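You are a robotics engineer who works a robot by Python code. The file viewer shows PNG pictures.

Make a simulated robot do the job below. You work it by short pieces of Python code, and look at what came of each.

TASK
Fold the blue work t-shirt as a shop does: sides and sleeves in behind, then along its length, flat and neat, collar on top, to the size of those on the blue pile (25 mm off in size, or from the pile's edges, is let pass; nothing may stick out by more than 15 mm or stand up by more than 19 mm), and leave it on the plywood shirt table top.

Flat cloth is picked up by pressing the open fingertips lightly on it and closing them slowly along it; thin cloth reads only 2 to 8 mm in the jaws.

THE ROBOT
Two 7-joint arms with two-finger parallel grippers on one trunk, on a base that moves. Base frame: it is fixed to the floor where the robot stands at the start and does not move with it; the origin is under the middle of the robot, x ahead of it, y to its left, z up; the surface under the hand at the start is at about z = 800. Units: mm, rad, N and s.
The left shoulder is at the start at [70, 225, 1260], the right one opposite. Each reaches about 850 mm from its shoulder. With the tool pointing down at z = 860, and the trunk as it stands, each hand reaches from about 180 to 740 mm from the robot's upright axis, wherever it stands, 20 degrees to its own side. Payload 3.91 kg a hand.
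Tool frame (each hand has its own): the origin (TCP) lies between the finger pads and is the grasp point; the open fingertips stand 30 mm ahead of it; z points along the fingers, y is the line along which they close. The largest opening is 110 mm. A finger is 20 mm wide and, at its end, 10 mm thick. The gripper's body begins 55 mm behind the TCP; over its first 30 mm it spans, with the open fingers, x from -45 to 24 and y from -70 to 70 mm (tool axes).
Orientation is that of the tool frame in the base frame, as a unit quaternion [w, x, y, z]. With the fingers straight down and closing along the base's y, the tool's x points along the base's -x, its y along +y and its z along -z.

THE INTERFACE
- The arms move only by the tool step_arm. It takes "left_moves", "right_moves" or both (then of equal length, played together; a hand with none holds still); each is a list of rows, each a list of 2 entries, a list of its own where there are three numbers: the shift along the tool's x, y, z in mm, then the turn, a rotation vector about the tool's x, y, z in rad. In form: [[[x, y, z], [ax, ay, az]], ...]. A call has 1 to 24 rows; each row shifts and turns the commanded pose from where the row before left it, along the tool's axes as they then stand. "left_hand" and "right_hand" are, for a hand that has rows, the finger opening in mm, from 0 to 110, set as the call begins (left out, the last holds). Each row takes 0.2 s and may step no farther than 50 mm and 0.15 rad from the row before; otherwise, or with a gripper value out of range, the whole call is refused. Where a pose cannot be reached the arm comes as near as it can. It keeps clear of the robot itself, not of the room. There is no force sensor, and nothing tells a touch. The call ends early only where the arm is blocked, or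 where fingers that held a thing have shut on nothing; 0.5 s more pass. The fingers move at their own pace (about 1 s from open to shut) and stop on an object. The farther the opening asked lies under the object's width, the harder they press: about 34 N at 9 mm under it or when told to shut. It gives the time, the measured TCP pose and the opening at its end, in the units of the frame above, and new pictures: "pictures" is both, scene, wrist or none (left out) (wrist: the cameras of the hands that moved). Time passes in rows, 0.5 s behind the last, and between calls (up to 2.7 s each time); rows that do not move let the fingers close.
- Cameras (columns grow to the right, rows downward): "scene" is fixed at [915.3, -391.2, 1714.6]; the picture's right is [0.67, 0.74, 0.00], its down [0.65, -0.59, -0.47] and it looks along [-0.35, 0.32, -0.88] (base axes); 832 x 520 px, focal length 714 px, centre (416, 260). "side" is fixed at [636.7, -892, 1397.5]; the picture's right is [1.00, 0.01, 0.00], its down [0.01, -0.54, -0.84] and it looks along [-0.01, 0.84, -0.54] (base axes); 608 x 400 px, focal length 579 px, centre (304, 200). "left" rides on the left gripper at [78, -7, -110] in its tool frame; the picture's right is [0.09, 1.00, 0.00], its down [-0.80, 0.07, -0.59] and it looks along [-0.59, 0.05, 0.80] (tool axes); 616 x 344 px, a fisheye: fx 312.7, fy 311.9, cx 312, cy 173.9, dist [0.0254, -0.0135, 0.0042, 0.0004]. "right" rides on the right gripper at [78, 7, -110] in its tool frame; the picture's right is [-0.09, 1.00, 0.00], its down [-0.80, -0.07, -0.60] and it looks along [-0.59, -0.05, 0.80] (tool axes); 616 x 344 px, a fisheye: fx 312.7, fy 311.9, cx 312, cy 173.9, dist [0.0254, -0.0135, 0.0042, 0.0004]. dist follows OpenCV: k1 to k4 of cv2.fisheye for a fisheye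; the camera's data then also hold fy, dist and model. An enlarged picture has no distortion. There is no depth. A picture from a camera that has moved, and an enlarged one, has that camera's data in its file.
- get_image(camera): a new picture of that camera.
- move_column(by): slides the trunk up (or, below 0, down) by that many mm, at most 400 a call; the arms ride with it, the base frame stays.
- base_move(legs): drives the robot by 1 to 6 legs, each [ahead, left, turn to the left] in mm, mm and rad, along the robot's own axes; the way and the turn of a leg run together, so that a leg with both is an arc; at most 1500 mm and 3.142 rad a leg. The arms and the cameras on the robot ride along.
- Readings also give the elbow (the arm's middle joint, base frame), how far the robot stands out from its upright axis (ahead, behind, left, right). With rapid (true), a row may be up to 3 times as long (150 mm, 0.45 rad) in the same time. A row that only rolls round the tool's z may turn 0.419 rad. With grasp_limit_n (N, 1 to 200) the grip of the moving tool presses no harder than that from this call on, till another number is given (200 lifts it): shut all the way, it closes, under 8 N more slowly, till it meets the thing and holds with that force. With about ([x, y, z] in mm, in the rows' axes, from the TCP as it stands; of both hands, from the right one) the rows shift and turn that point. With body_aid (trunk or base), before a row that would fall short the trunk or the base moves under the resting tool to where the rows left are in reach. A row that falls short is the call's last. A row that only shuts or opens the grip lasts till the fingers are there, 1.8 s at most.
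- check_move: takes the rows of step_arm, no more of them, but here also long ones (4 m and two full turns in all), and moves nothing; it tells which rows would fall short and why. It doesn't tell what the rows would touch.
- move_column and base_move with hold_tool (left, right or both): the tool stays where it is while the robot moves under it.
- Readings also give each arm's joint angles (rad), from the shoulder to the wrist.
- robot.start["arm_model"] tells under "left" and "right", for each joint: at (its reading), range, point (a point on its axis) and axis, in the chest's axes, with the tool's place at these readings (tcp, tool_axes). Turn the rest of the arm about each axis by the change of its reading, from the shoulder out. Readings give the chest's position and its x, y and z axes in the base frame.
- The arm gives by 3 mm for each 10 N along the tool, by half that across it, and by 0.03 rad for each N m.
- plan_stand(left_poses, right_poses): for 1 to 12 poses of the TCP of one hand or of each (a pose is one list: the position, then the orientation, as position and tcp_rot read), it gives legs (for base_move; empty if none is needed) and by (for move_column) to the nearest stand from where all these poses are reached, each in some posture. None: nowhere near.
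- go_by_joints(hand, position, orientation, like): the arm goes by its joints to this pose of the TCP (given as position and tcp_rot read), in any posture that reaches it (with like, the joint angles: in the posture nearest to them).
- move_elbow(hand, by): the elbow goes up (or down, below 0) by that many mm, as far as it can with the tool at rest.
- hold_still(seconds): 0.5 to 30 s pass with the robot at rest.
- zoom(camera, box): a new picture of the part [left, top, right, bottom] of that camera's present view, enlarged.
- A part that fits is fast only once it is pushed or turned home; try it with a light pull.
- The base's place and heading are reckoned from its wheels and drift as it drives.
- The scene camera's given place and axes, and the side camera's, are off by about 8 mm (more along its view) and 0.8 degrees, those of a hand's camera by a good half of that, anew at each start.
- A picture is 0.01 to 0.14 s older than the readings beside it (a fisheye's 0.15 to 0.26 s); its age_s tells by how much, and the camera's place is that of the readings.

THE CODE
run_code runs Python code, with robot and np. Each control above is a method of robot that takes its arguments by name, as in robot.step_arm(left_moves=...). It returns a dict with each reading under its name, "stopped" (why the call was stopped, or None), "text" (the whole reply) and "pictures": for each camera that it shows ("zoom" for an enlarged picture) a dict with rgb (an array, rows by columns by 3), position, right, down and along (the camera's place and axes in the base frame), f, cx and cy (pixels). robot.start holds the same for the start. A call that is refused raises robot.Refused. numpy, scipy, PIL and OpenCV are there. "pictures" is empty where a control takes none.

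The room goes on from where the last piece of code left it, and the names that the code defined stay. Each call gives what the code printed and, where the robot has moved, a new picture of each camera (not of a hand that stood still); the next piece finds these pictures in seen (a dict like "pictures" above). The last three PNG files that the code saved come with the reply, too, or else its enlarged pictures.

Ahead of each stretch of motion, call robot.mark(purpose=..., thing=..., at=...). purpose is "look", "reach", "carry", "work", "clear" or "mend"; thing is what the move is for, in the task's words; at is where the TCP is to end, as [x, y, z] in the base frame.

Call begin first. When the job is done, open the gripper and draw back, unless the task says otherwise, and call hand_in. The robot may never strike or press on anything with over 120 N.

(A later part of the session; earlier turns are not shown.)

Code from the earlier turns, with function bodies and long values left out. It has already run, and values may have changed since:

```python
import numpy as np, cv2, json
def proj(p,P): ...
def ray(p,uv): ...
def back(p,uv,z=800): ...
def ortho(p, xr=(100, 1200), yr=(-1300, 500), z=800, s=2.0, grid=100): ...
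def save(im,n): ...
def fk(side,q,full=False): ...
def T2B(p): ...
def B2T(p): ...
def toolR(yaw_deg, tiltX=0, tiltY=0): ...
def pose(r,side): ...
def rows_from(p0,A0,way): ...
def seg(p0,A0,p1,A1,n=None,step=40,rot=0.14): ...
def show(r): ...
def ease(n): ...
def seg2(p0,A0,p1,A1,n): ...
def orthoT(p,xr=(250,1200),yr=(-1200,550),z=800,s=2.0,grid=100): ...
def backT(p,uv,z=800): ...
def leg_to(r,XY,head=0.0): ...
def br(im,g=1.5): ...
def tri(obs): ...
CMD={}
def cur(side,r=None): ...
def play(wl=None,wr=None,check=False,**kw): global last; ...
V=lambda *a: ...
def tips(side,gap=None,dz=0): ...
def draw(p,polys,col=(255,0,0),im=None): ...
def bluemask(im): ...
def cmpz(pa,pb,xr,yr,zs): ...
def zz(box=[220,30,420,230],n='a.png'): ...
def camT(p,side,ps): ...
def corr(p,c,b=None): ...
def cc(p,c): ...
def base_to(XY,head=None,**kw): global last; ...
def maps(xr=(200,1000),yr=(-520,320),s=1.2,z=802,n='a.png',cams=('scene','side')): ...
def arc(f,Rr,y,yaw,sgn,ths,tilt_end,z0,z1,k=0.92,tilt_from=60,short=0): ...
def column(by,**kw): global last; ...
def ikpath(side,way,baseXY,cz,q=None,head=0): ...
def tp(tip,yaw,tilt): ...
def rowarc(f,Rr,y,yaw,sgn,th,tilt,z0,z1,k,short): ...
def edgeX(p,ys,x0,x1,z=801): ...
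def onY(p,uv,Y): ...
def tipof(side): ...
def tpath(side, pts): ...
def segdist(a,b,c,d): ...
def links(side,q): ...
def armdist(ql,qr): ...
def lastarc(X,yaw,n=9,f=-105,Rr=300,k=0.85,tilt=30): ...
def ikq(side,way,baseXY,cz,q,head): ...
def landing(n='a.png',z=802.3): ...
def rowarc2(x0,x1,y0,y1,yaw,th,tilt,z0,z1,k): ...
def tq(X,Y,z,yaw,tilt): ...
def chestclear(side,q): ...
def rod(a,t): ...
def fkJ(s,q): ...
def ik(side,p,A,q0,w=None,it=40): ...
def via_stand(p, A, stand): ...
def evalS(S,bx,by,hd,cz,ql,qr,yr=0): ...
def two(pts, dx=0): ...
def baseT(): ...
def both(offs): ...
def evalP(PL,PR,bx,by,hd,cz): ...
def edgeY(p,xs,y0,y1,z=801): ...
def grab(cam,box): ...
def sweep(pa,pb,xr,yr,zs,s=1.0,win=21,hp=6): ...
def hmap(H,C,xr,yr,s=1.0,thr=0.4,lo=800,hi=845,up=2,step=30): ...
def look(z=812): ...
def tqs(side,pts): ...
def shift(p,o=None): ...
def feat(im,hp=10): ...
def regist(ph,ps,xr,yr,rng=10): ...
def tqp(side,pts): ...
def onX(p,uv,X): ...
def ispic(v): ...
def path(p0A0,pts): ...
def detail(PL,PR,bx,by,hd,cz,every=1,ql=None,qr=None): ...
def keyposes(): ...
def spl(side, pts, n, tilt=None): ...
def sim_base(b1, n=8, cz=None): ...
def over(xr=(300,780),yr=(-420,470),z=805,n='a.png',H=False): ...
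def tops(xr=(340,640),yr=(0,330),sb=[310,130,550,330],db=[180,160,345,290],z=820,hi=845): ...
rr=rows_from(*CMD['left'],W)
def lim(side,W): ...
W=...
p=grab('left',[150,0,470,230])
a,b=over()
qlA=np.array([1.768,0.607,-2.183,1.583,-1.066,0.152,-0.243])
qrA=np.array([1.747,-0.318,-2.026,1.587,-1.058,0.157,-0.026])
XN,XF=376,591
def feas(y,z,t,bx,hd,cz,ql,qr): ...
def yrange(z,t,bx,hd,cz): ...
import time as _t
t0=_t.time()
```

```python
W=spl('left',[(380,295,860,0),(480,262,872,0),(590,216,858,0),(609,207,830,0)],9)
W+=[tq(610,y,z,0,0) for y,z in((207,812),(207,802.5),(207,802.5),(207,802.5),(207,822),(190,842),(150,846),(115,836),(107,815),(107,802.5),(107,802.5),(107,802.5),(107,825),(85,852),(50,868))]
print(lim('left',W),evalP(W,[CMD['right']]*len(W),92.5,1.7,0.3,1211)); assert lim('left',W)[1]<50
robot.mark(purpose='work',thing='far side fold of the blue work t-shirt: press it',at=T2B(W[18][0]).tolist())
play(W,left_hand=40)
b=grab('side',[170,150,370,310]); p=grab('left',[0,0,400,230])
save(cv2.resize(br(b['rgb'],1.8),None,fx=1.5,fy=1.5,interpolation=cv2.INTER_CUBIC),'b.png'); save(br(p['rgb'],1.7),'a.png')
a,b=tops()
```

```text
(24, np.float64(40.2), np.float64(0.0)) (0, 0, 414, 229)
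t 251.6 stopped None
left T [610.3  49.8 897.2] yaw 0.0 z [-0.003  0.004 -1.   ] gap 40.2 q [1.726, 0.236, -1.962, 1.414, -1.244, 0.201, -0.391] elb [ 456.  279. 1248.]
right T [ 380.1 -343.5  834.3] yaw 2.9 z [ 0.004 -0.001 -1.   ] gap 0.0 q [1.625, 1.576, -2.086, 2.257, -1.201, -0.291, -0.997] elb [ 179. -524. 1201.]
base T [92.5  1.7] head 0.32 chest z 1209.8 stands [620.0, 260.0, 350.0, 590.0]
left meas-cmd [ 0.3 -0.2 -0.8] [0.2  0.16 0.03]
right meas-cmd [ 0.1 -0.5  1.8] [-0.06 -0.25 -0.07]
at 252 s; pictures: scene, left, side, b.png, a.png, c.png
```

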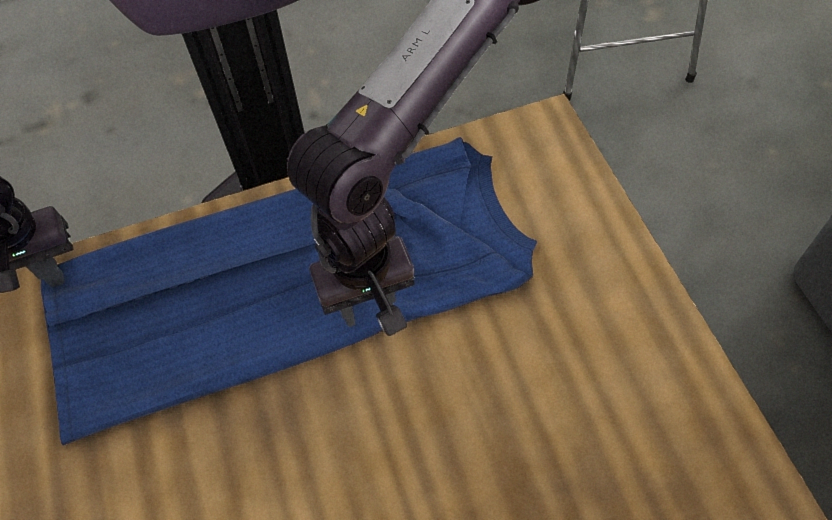

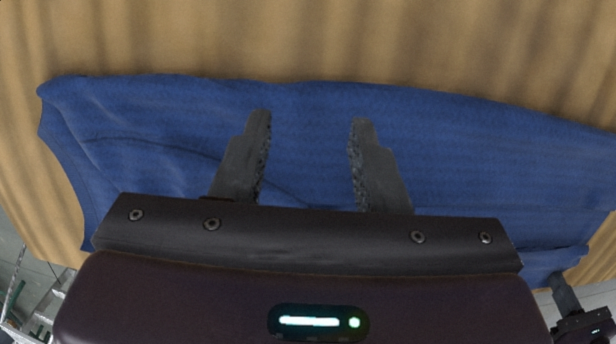

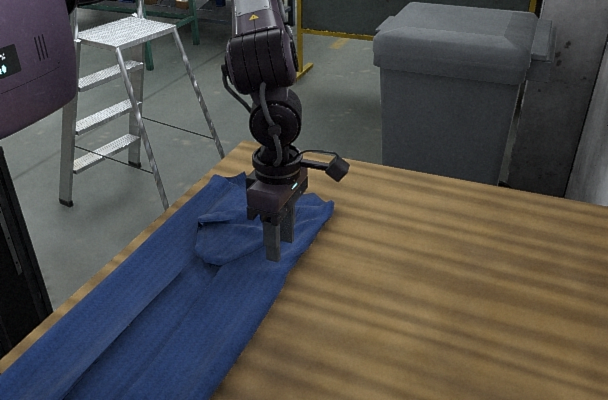

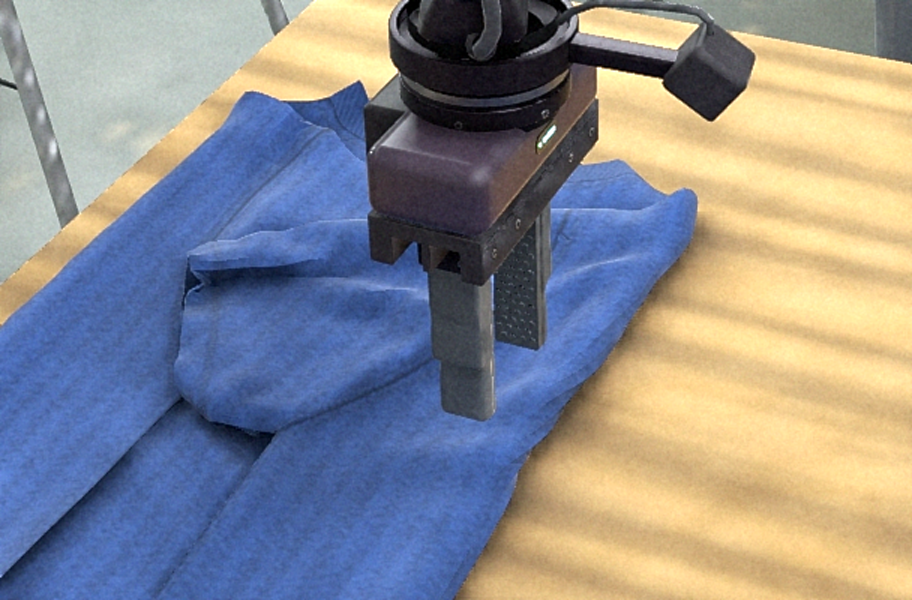

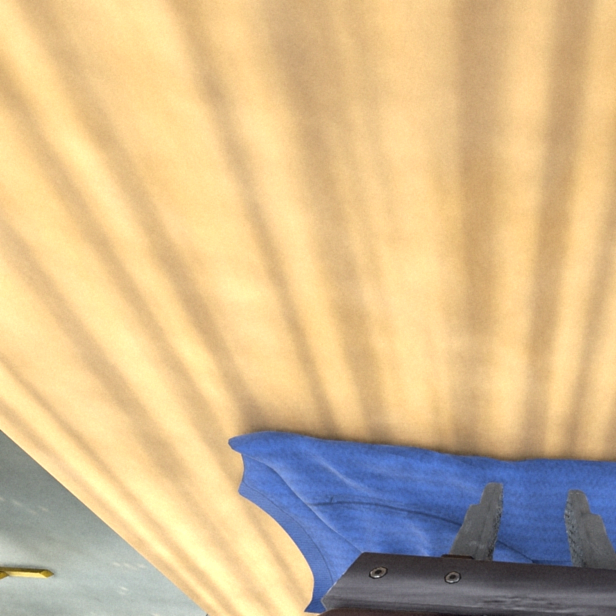

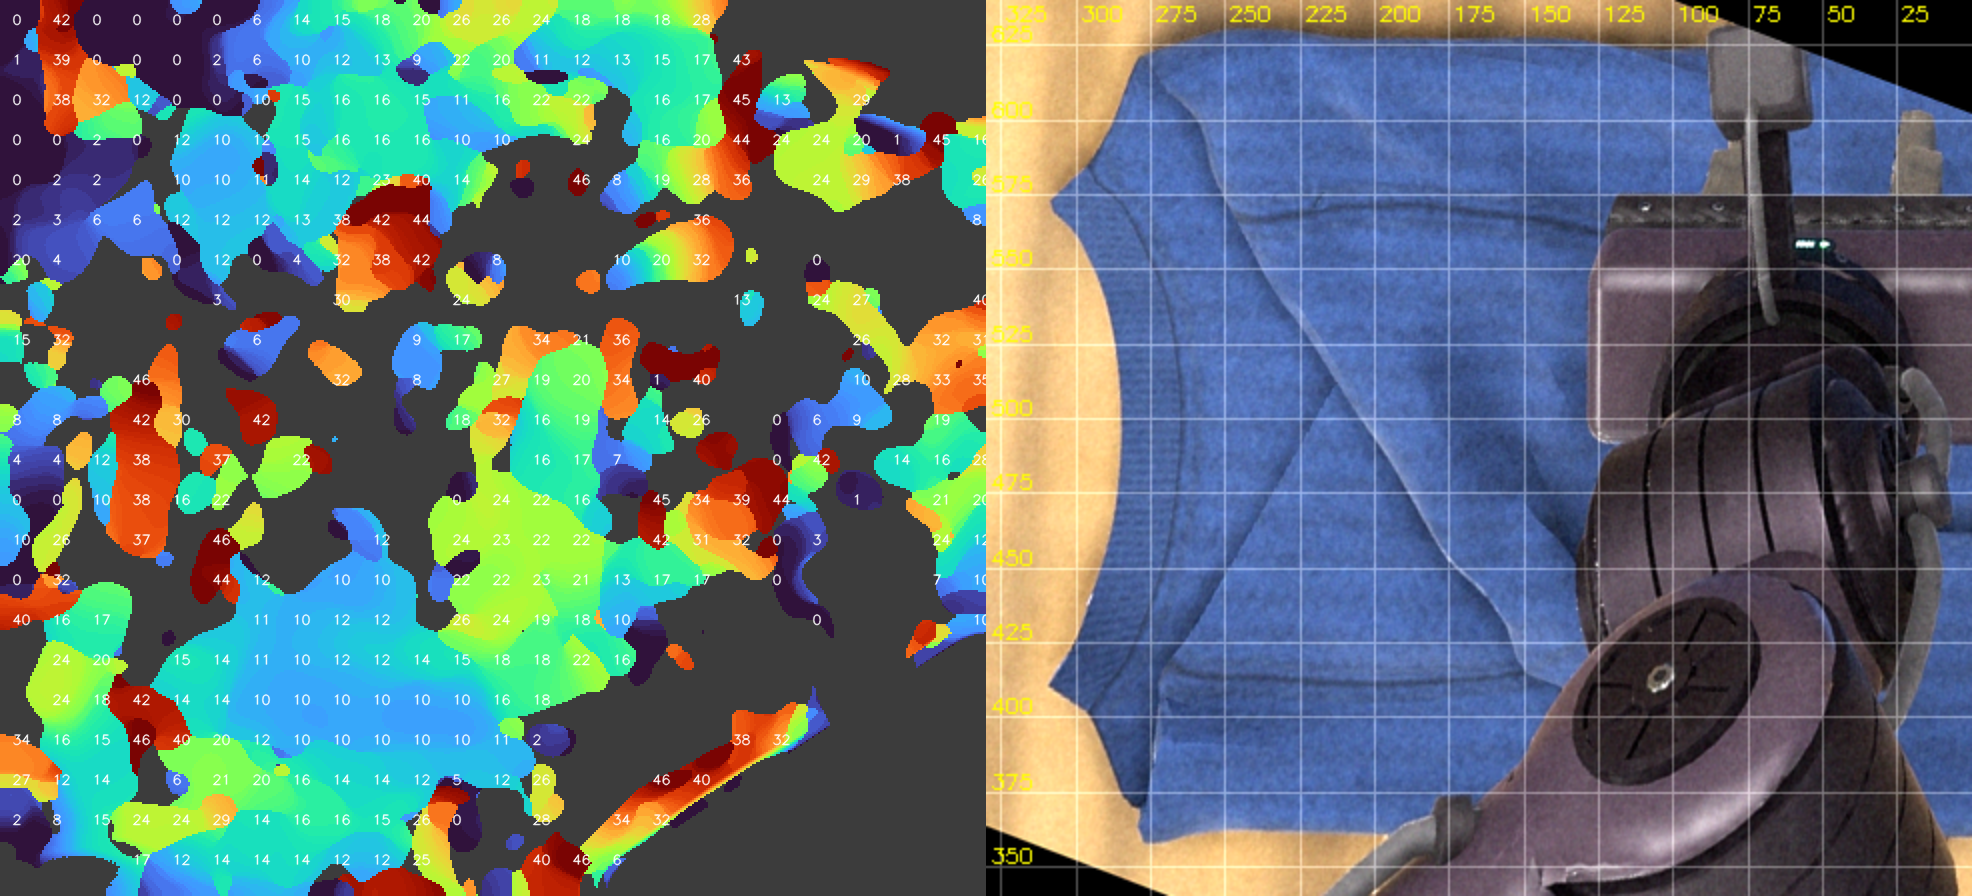

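```python
WR=seg2(*CMD['right'],*tq(377,-347,850,0,0),3)
robot.mark(purpose='reach',thing='hem of the blue work t-shirt',at=T2B(tq(376,-347,803,0,0)[0]).tolist())
play(None,WR,right_hand=38)
base_to((38,-130),-20,hold_tool='right')
```

```text
t 252.7 stopped None
left T [611.   48.9 897.5] yaw 0.0 z [-0.003  0.004 -1.   ] gap 40.2 q [1.728, 0.236, -1.962, 1.412, -1.246, 0.202, -0.391] elb [ 456.  279. 1248.]
right T [ 377.4 -348.6  879.9] yaw 0.3 z [ 0.004  0.001 -1.   ] gap 38.0 q [1.696, 1.658, -1.965, 2.339, -1.379, -0.199, -0.909] elb [ 156. -524. 1201.]
base T [92.5  1.7] head 0.32 chest z 1209.7 stands [620.0, 260.0, 350.0, 600.0]
left meas-cmd [ 1.  -1.1 -0.5] [0.2  0.16 0.03]
right meas-cmd [ 0.4 -1.6 -0.1] [ 0.04 -0.23  0.26]
leg [ -31.387 -139.816   -0.355]
t 256.2 stopped None
left T [ 539.9 -262.5  897.3] yaw -20.1 z [-0.     0.004 -1.   ] gap 40.2 q [1.731, 0.234, -1.97, 1.419, -1.237, 0.204, -0.384] elb [ 472.    5. 1251.]
right T [ 376.9 -345.5  879.6] yaw -0.2 z [-0.006 -0.001 -1.   ] gap 38.0 q [1.639, 0.513, -1.874, 1.963, -1.302, -0.047, -0.485] elb [ 233. -580. 1224.]
base T [  37.5 -127. ] head -20.25 chest z 1211.1 stands [620.0, 260.0, 350.0, 430.0]
at 256 s; pictures: scene, right, left, side
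```

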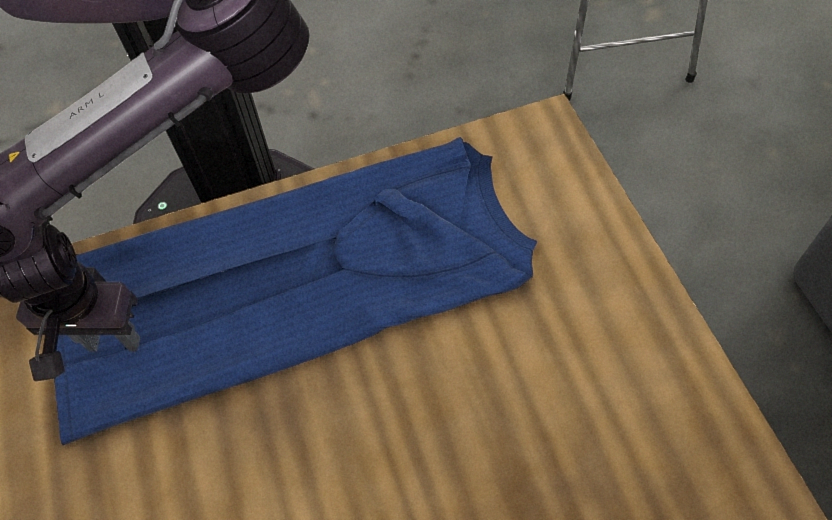

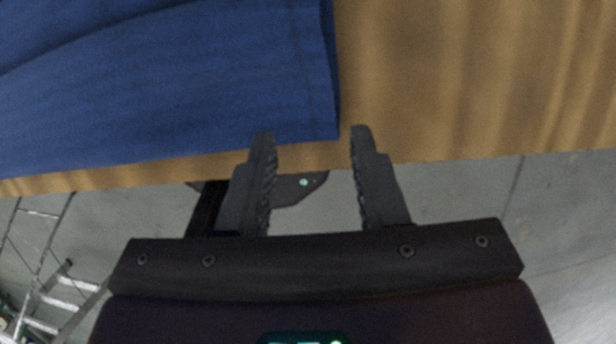

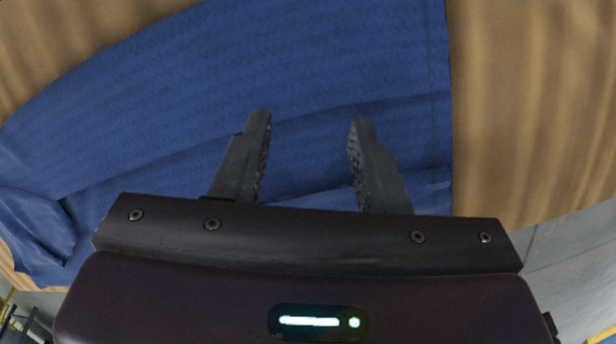

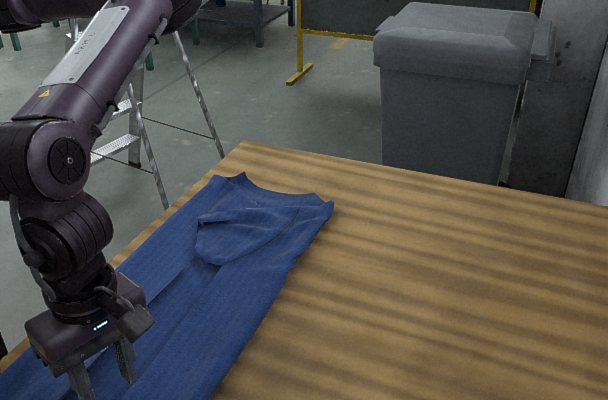

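```python
pl=cc(robot.get_image(camera='left')['pictures']['left'],'left'); pr=cc(robot.get_image(camera='right')['pictures']['right'],'right'); ps=cc(robot.get_image(camera='scene')['pictures']['scene'],'scene')
zl=grab('left',[280,0,520,200]); zr=grab('right',[200,0,420,170])
xr=(320,660); yr=(-420,-270)
save(np.hstack([br(orthoT(q,xr,yr,803,0.4,25),1.7) for q in (pl,pr,ps)]),'a.png')
save(np.hstack([br(zl['rgb'],1.7),br(zr['rgb'],1.7)]),'b.png')
```

```text
at 256 s; pictures: a.png, b.png
```

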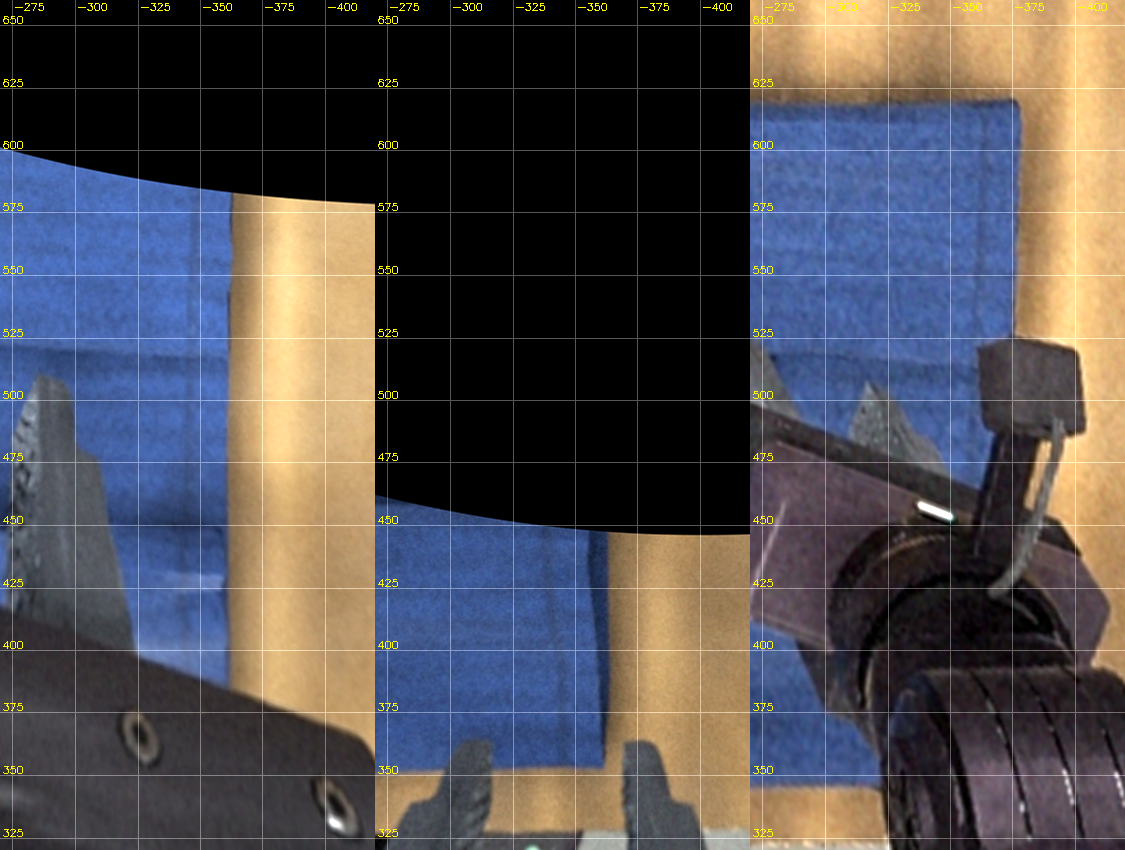

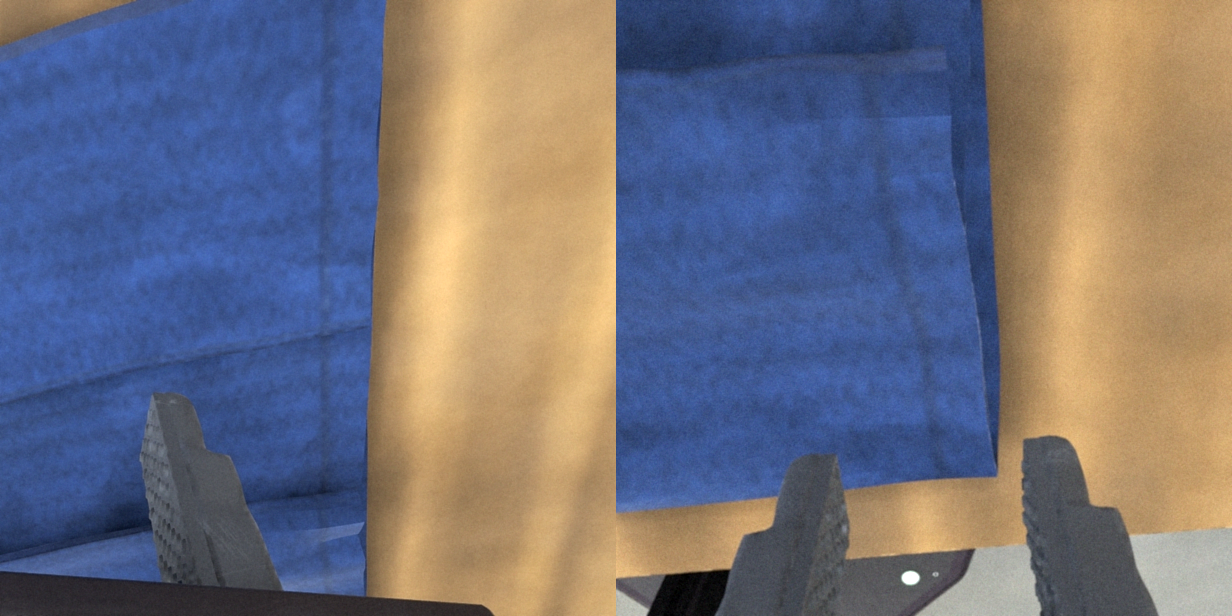

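```python
WL=spl('left',[(540,-262.5,867,-20,0),(580,-322,855,-7,2),(595,-346,828,0,4),(595,-346,812,0,4)],8)
WR=spl('right',[(377,-345.5,850,0,0),(380,-346,832,0,3),(380,-346,812,0,4)],8)
print(lim('left',WL),lim('right',WR),evalP(WL+[tq(595,-346,801,0,4)],WR+[tq(380,-346,801,0,4)],*baseT(),-20.25,1211))
play(WL,WR,left_hand=38,right_hand=38)
landing(z=803)
```

```text
(8, np.float64(19.8), np.float64(0.07)) (8, np.float64(6.0), np.float64(0.015)) (3, 0, 111, 212)
t 258.8 stopped None
left T [ 596.1 -350.7  841.5] yaw -0.2 z [ 0.001  0.069 -0.998] gap 37.2 q [1.553, -0.365, -2.496, 0.518, -1.066, 0.737, -0.154] elb [ 397. -148. 1191.]
right T [ 380.  -348.6  841.4] yaw 0.1 z [-0.001  0.067 -0.998] gap 38.0 q [1.576, 0.545, -1.939, 1.909, -1.164, -0.082, -0.588] elb [ 226. -587. 1207.]
base T [  37.5 -126.9] head -20.25 chest z 1212.2 stands [700.0, 260.0, 300.0, 440.0]
left meas-cmd [ 1.1 -2.6 -0.4] [-0.02 -0.06 -0.22]
right meas-cmd [-0.  -0.5 -0.5] [-0.15  0.02  0.13]
at 259 s; pictures: scene, right, left, side, a.png
```

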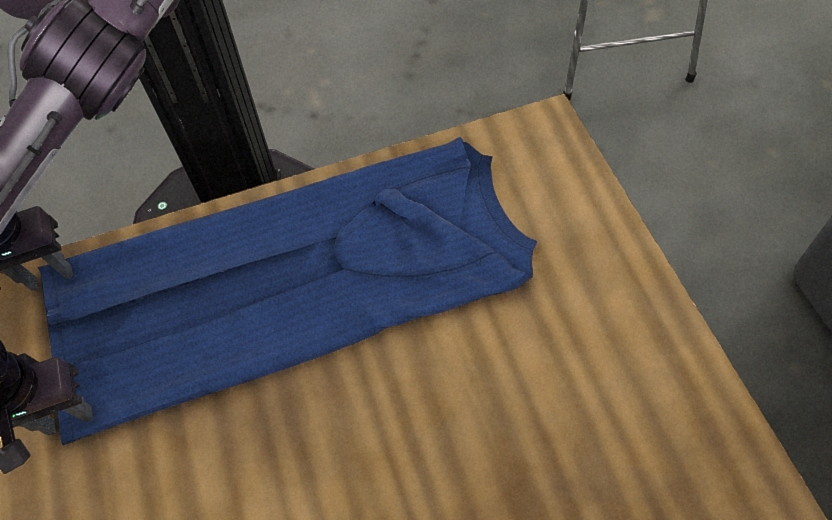

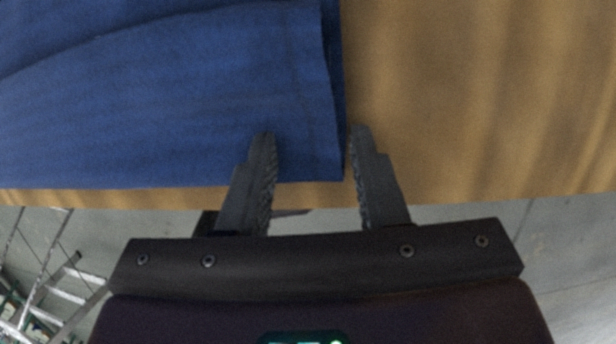

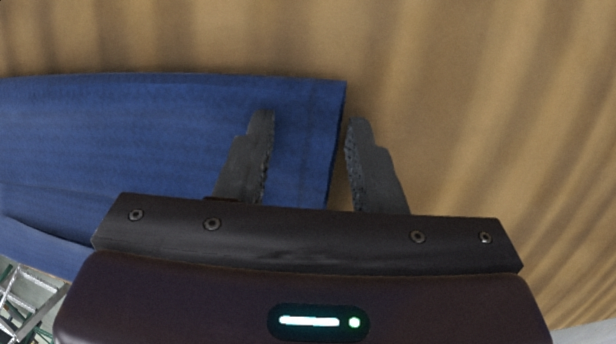

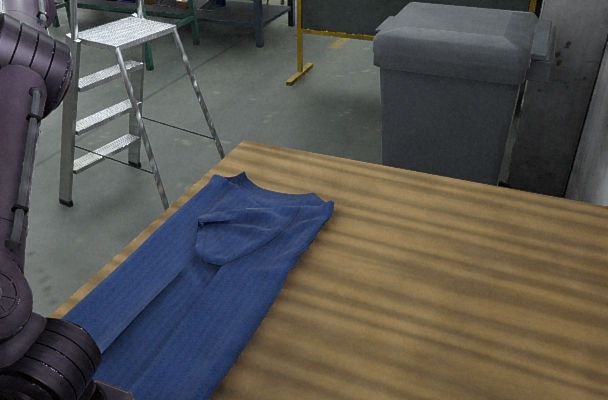

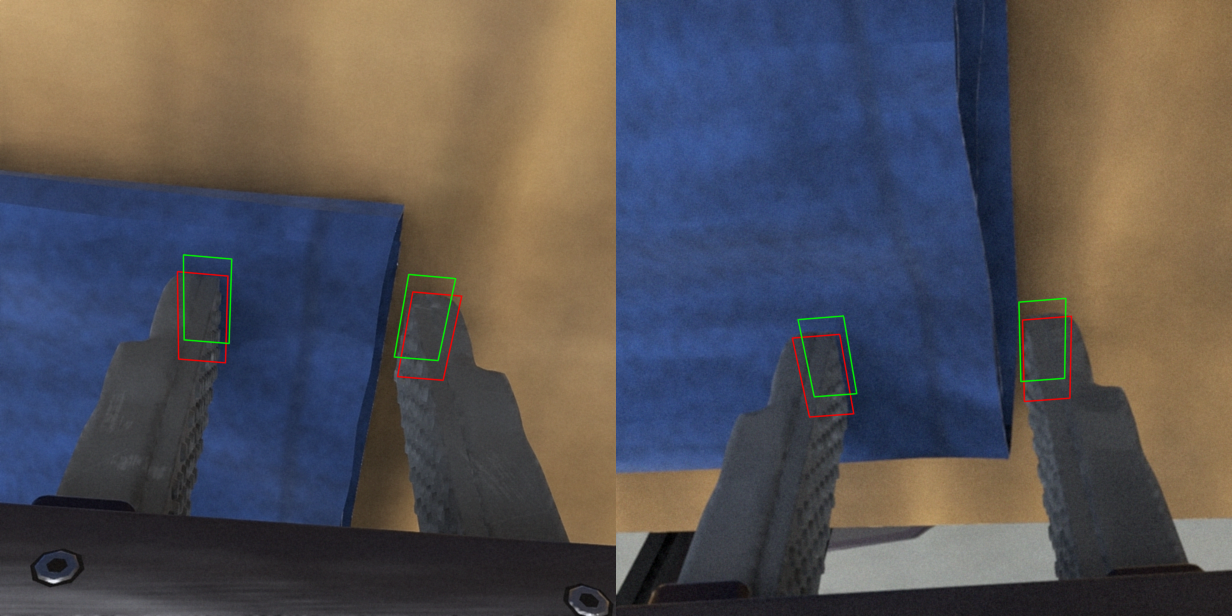

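```python
GL=tq(595,-345,801.3,0,4); GR=tq(380,-346.5,801.0,0,4)
robot.mark(purpose='reach',thing='hem of the blue work t-shirt',at=T2B(GL[0]).tolist())
play(seg2(*CMD['left'],*GL,2),seg2(*CMD['right'],*GR,2))
play([GL],[GR],left_hand=0,right_hand=0,grasp_limit_n=7)
a,b=zz([200,20,420,240])
```

```text
t 259.9 stopped None
left T [ 595.8 -348.9  832.9] yaw -0.2 z [ 0.004  0.068 -0.998] gap 37.2 q [1.529, -0.368, -2.513, 0.499, -1.051, 0.737, -0.148] elb [ 396. -148. 1185.]
right T [ 379.8 -348.7  832.9] yaw 0.2 z [ 0.003  0.072 -0.997] gap 38.0 q [1.557, 0.543, -1.948, 1.894, -1.147, -0.098, -0.604] elb [ 227. -586. 1201.]
base T [  37.5 -127. ] head -20.25 chest z 1212.3 stands [700.0, 260.0, 300.0, 440.0]
left meas-cmd [ 0.8 -1.8  1.7] [-0.11 -0.19 -0.22]
right meas-cmd [-0.2 -0.1  2. ] [ 0.11 -0.17  0.23]
t 263.2 stopped None
left T [ 596.  -348.   833.8] yaw 0.0 z [ 0.003  0.068 -0.998] gap 9.6 q [1.546, -0.361, -2.522, 0.531, -1.03, 0.744, -0.119] elb [ 398. -146. 1188.]
right T [ 380.8 -348.   833.6] yaw 0.4 z [ 0.004  0.074 -0.997] gap 10.0 q [1.559, 0.545, -1.944, 1.892, -1.147, -0.093, -0.609] elb [ 226. -587. 1201.]
base T [  37.5 -127. ] head -20.25 chest z 1211.4 stands [700.0, 260.0, 300.0, 440.0]
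left meas-cmd [ 1.  -0.9  2.6] [-0.11 -0.2   0.01]
right meas-cmd [0.8 0.6 2.7] [ 0.24 -0.26  0.36]
at 263 s; pictures: scene, right, left, side, a.png
```

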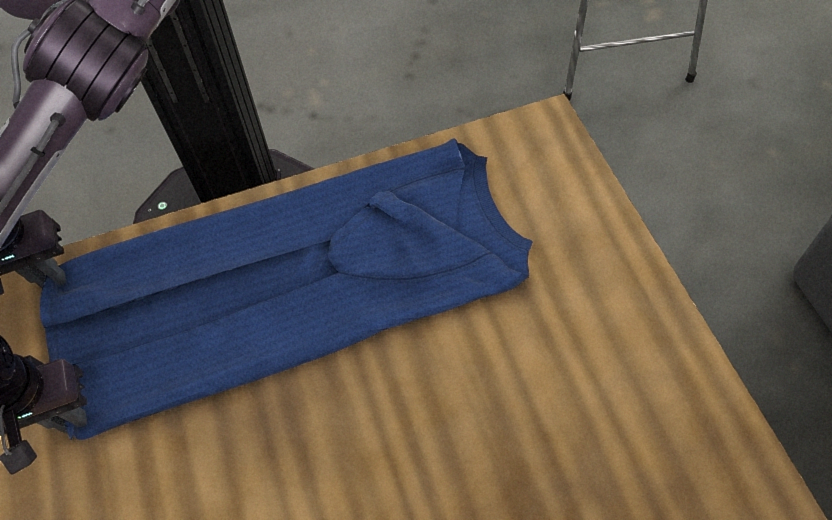

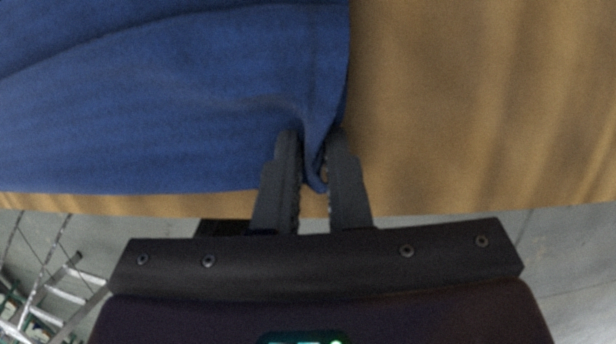

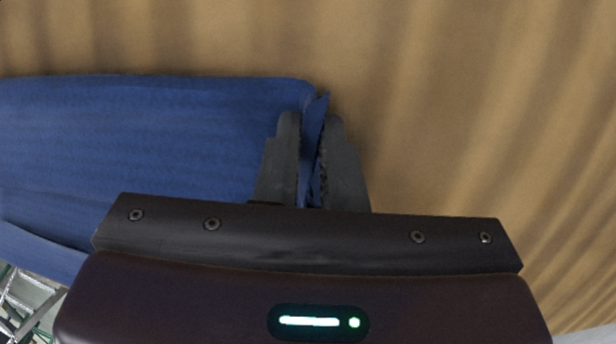

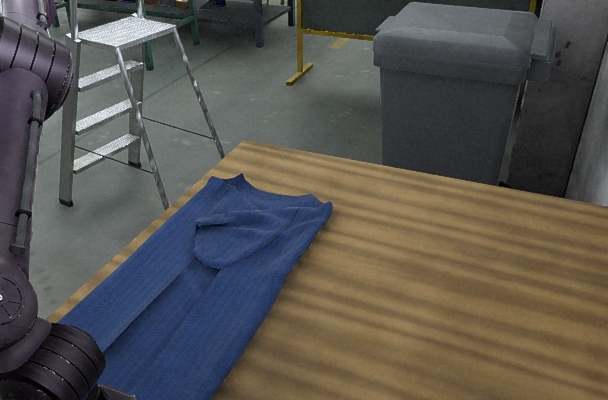

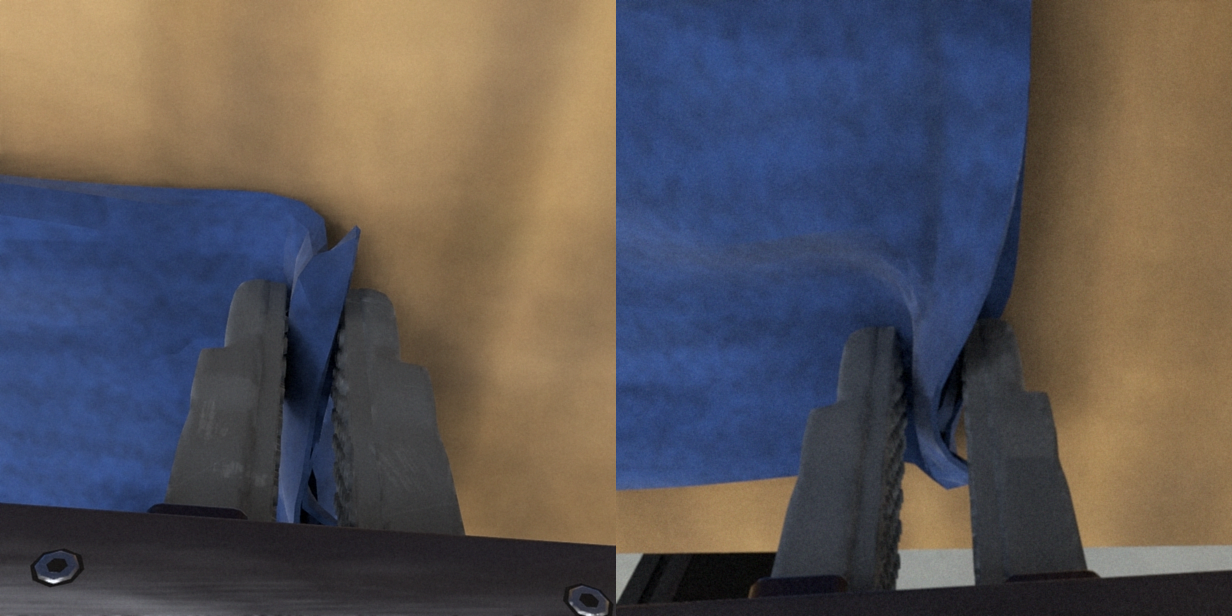

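```python
GL=tq(595,-345,802.5,0,4); GR=tq(380,-346.5,802.3,0,4)
WL=[GL]*4+seg2(*GL,*tq(595,-335,850,0,2),4); WR=[GR]*4+seg2(*GR,*tq(380,-336,850,0,2),4)
robot.mark(purpose='work',thing='hem of the blue work t-shirt: fold it up along its length',at=T2B(tq(595,-65,1050,0,0)[0]).tolist())
play(WL,WR,left_hand=0,right_hand=0,grasp_limit_n=22)
a,b=zz([200,20,420,240])
s=grab('scene',[0,230,200,480]); save(br(s['rgb'],1.8),'b.png')
```

```text
t 266.0 stopped None
left T [ 594.5 -336.2  880.7] yaw -0.1 z [-0.001  0.036 -0.999] gap 5.6 q [1.691, -0.195, -2.269, 0.782, -1.141, 0.572, -0.166] elb [ 427. -110. 1233.]
right T [ 380.1 -337.7  879.9] yaw -0.1 z [-0.001  0.036 -0.999] gap 3.2 q [1.655, 0.51, -1.888, 1.963, -1.255, -0.026, -0.485] elb [ 234. -580. 1227.]
base T [  37.5 -127. ] head -20.25 chest z 1210.7 stands [700.0, 260.0, 290.0, 430.0]
left meas-cmd [-0.5 -0.2  0.7] [ 0.09  0.05 -0.1 ]
right meas-cmd [ 0.1 -0.6 -0.1] [ 0.09  0.05 -0.1 ]
at 266 s; pictures: scene, right, left, side, a.png, b.png
```

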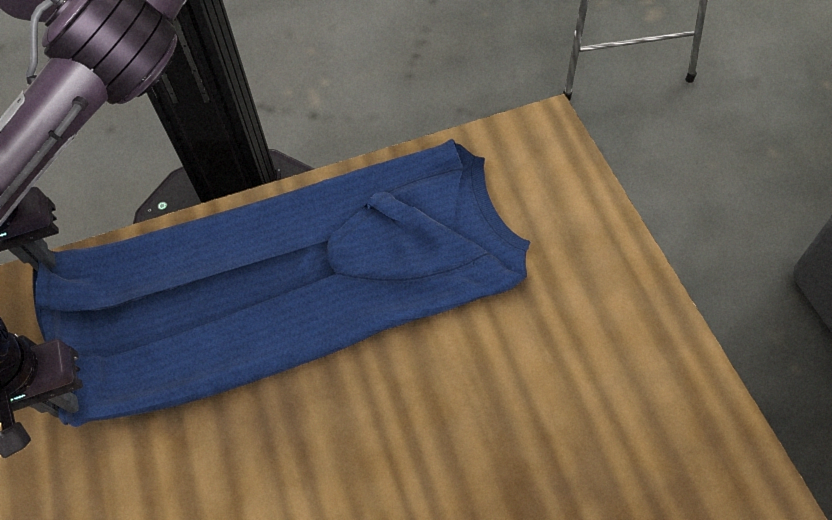

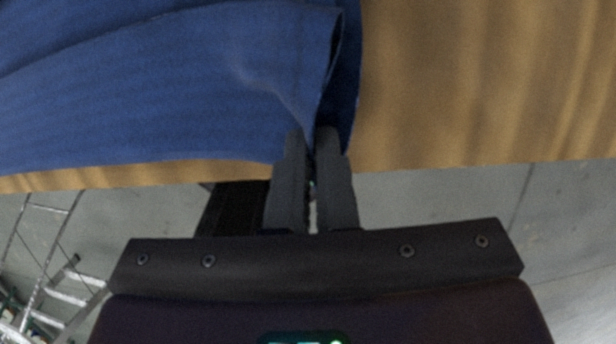

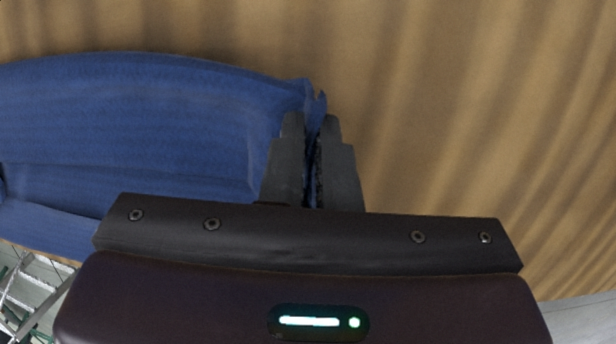

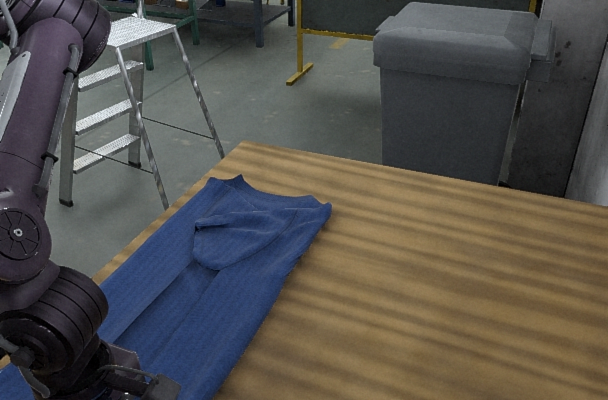

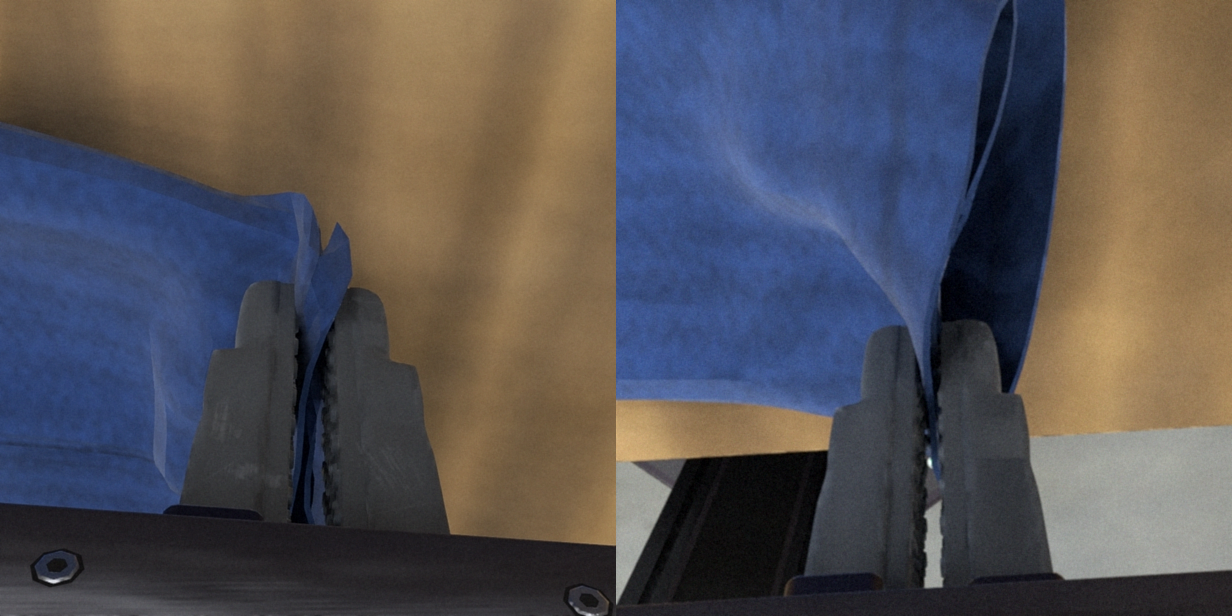

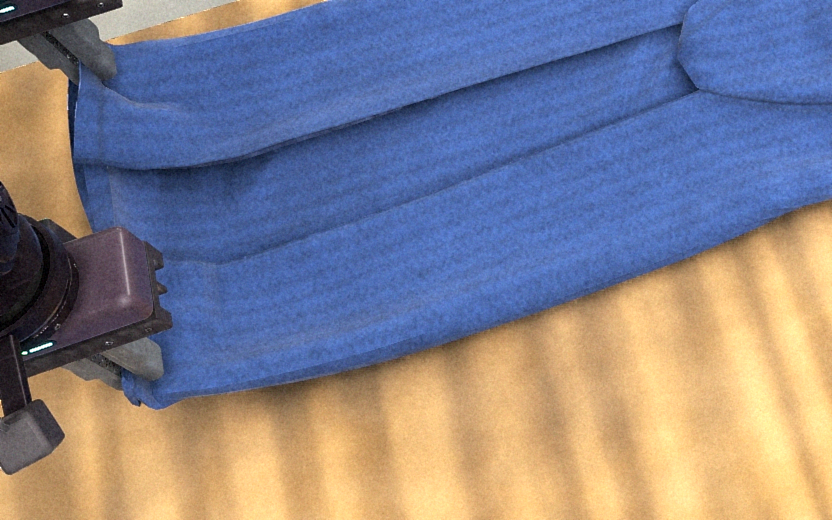

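```python
pts=[(-335,850,2),(-318,945,0),(-278,1035,0),(-200,1060,0),(-72,1052,0)]
WL=spl('left',[(595,y,z,0,t) for y,z,t in pts],16); WR=spl('right',[(380,y-1,z,0,t) for y,z,t in pts],16)
print(lim('left',WL),evalP(WL,WR,*baseT(),-20.25,1211))
play(WL,WR)
a,b=over()
```

```text
(16, np.float64(34.2), np.float64(0.009)) (0, 0, 130, 136)
t 270.7 stopped None
left T [ 594.4  -71.6 1082.7] yaw 0.0 z [ 0.  0. -1.] gap 5.6 q [2.396, 0.649, -2.313, 1.7, -1.318, 0.595, -0.333] elb [ 405.  156. 1384.]
right T [ 379.2  -72.3 1081.8] yaw 0.3 z [-0.004 -0.001 -1.   ] gap 3.2 q [2.201, -0.274, -1.606, 1.573, -1.339, 0.602, -0.019] elb [ 275. -349. 1378.]
base T [  37.5 -127. ] head -20.25 chest z 1211.0 stands [600.0, 260.0, 480.0, 290.0]
left meas-cmd [-0.6  0.4  0.7] [0.   0.   0.03]
right meas-cmd [-0.8  0.7 -0.2] [-0.04  0.23  0.26]
at 271 s; pictures: scene, right, left, side, a.png
```

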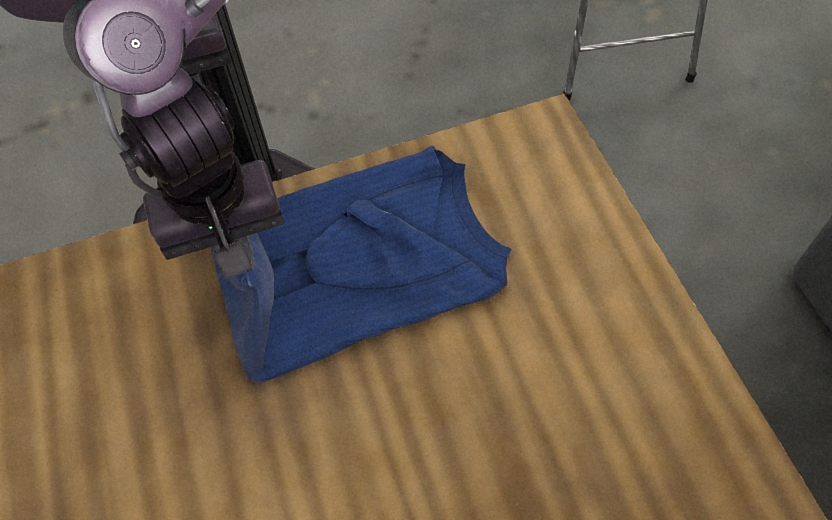

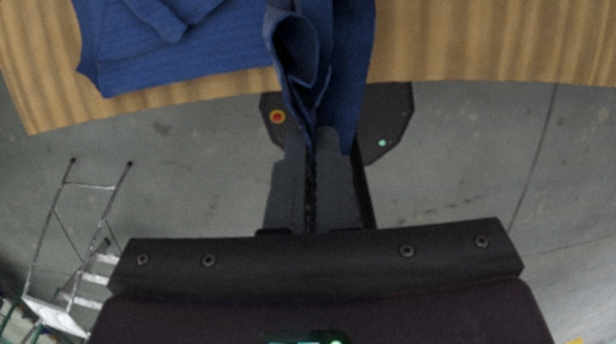

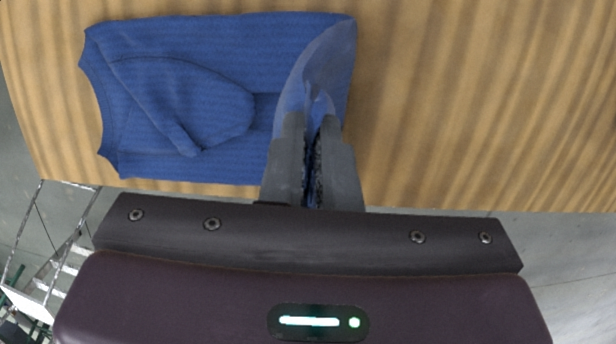

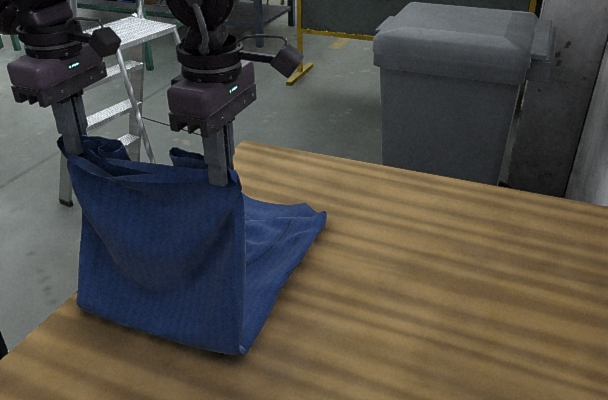

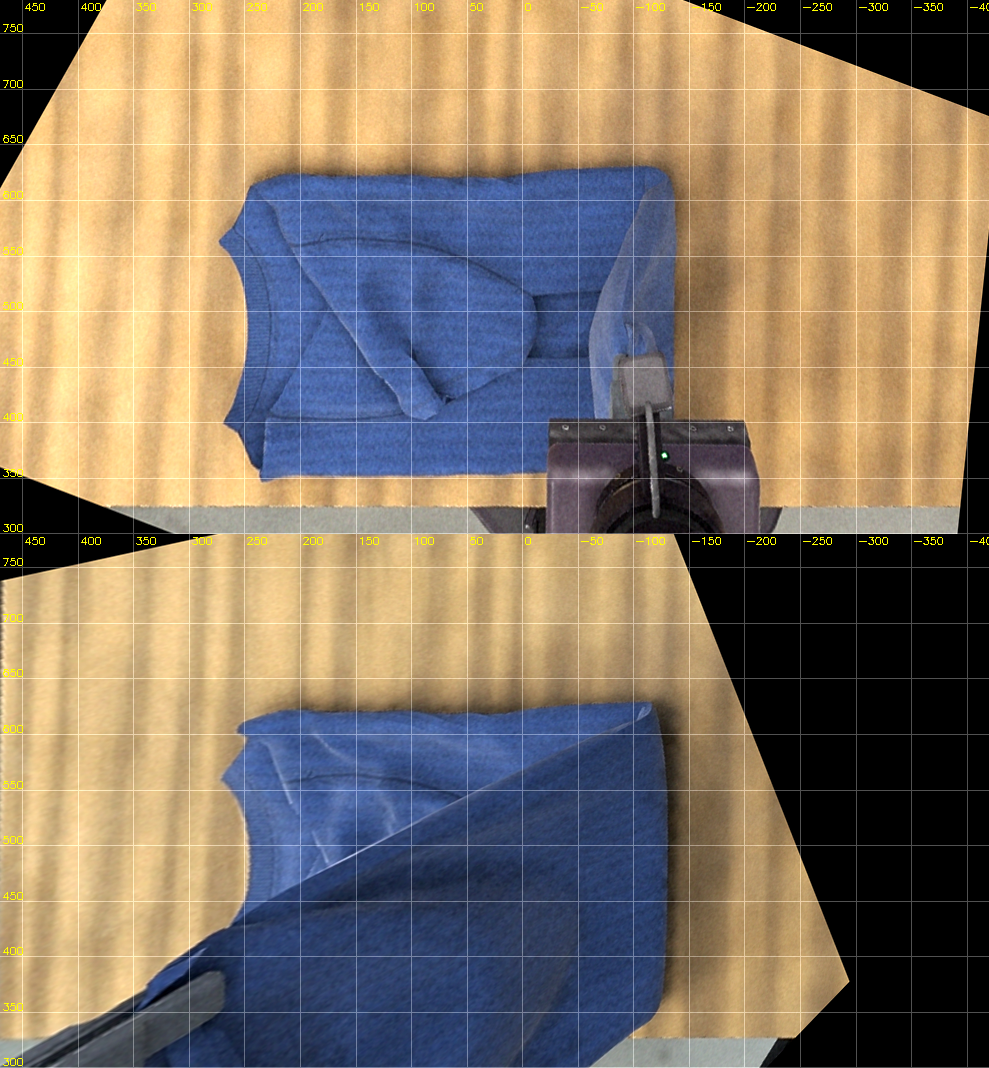

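```python
b=grab('side',[45,110,265,240]); save(cv2.resize(br(b['rgb'],2.2),None,fx=1.6,fy=1.6,interpolation=cv2.INTER_CUBIC),'b.png')
a,b=zz([200,0,420,220])
```

```text
at 271 s; pictures: b.png, a.png
```

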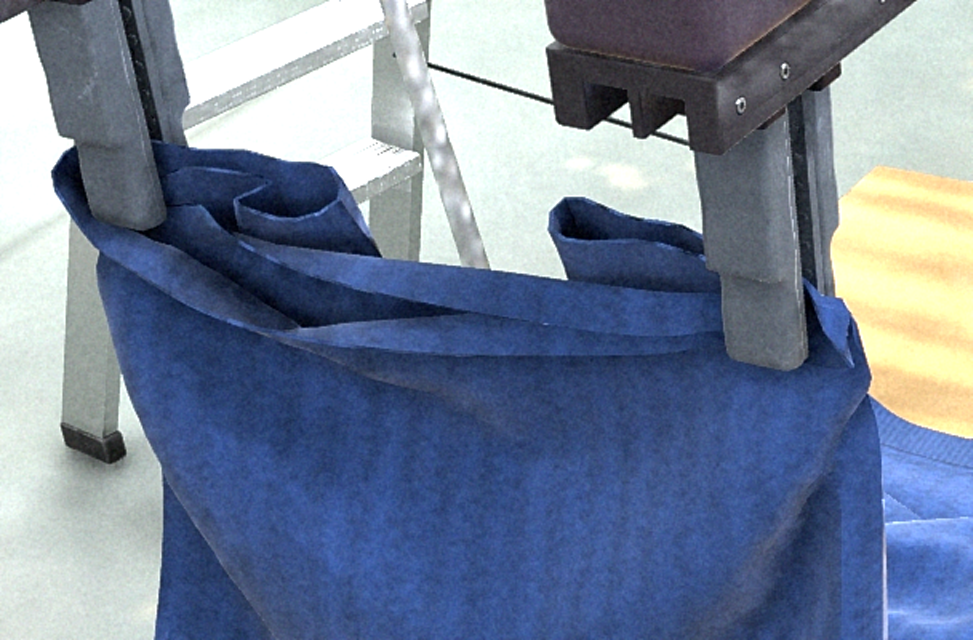

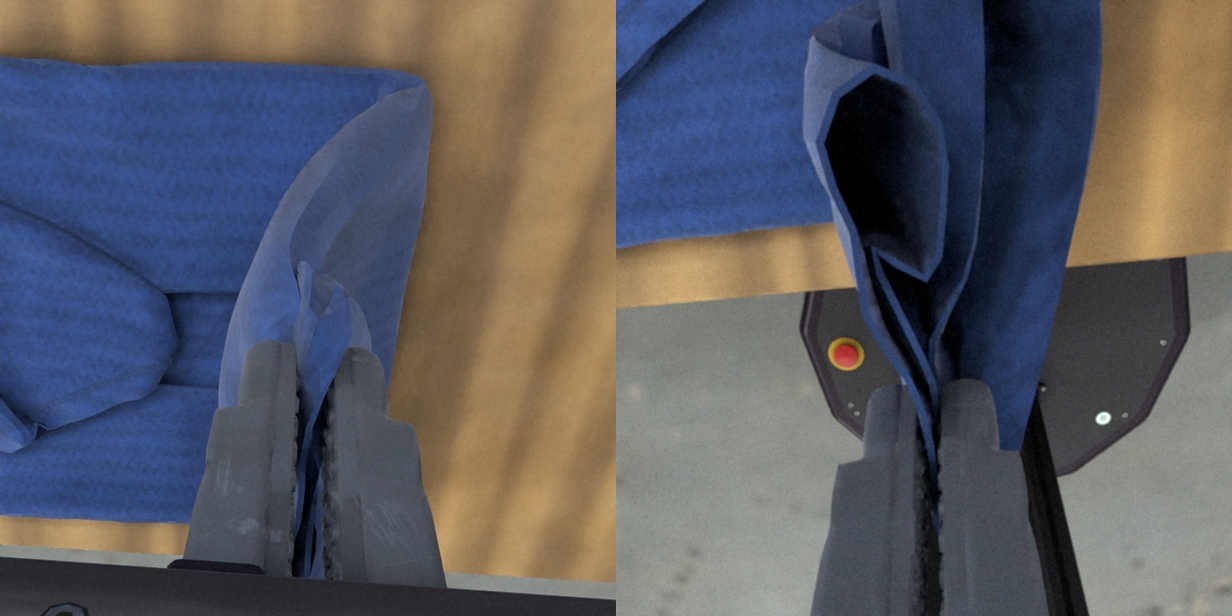

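```python
robot.mark(purpose='work',thing='hem of the blue work t-shirt: fold it up along its length',at=T2B(tq(595,215,815,0,0)[0]).tolist())
print(sim_base((40,152,-20.25))[2])
base_to((40,152),None,hold_tool='both')
pl=cc(robot.get_image(camera='left')['pictures']['left'],'left'); pr=cc(robot.get_image(camera='right')['pictures']['right'],'right'); ps=grab('scene',[200,120,560,420])
zl=grab('left',[50,0,380,220]); zr=grab('right',[50,0,330,130])
xr=(320,660); yr=(-160,320)
save(np.vstack([np.hstack([br(orthoT(q,xr,yr,808,0.7,25),1.7) for q in (zl,ps)]),np.hstack([br(orthoT(q,xr,yr,808,0.7,25),1.7) for q in (zr,pl)])]),'a.png')
```

```text
[0, 0, 130, 145]
leg [-94.189 262.592   0.   ]
t 277.7 stopped None
left T [ 596.4  -71.5 1083.5] yaw 0.0 z [ 0.  0. -1.] gap 5.6 q [2.091, -0.276, -2.356, 0.763, -1.295, 0.998, -0.246] elb [ 389.  164. 1341.]
right T [ 380.   -71.2 1081.9] yaw 0.3 z [-0.002  0.002 -1.   ] gap 3.2 q [2.217, 0.548, -1.819, 2.046, -1.41, 0.531, -0.454] elb [ 183. -287. 1368.]
base T [ 38.8 151.7] head -20.07 chest z 1211.0 stands [700.0, 260.0, 290.0, 440.0]
at 278 s; pictures: scene, side, a.png
```

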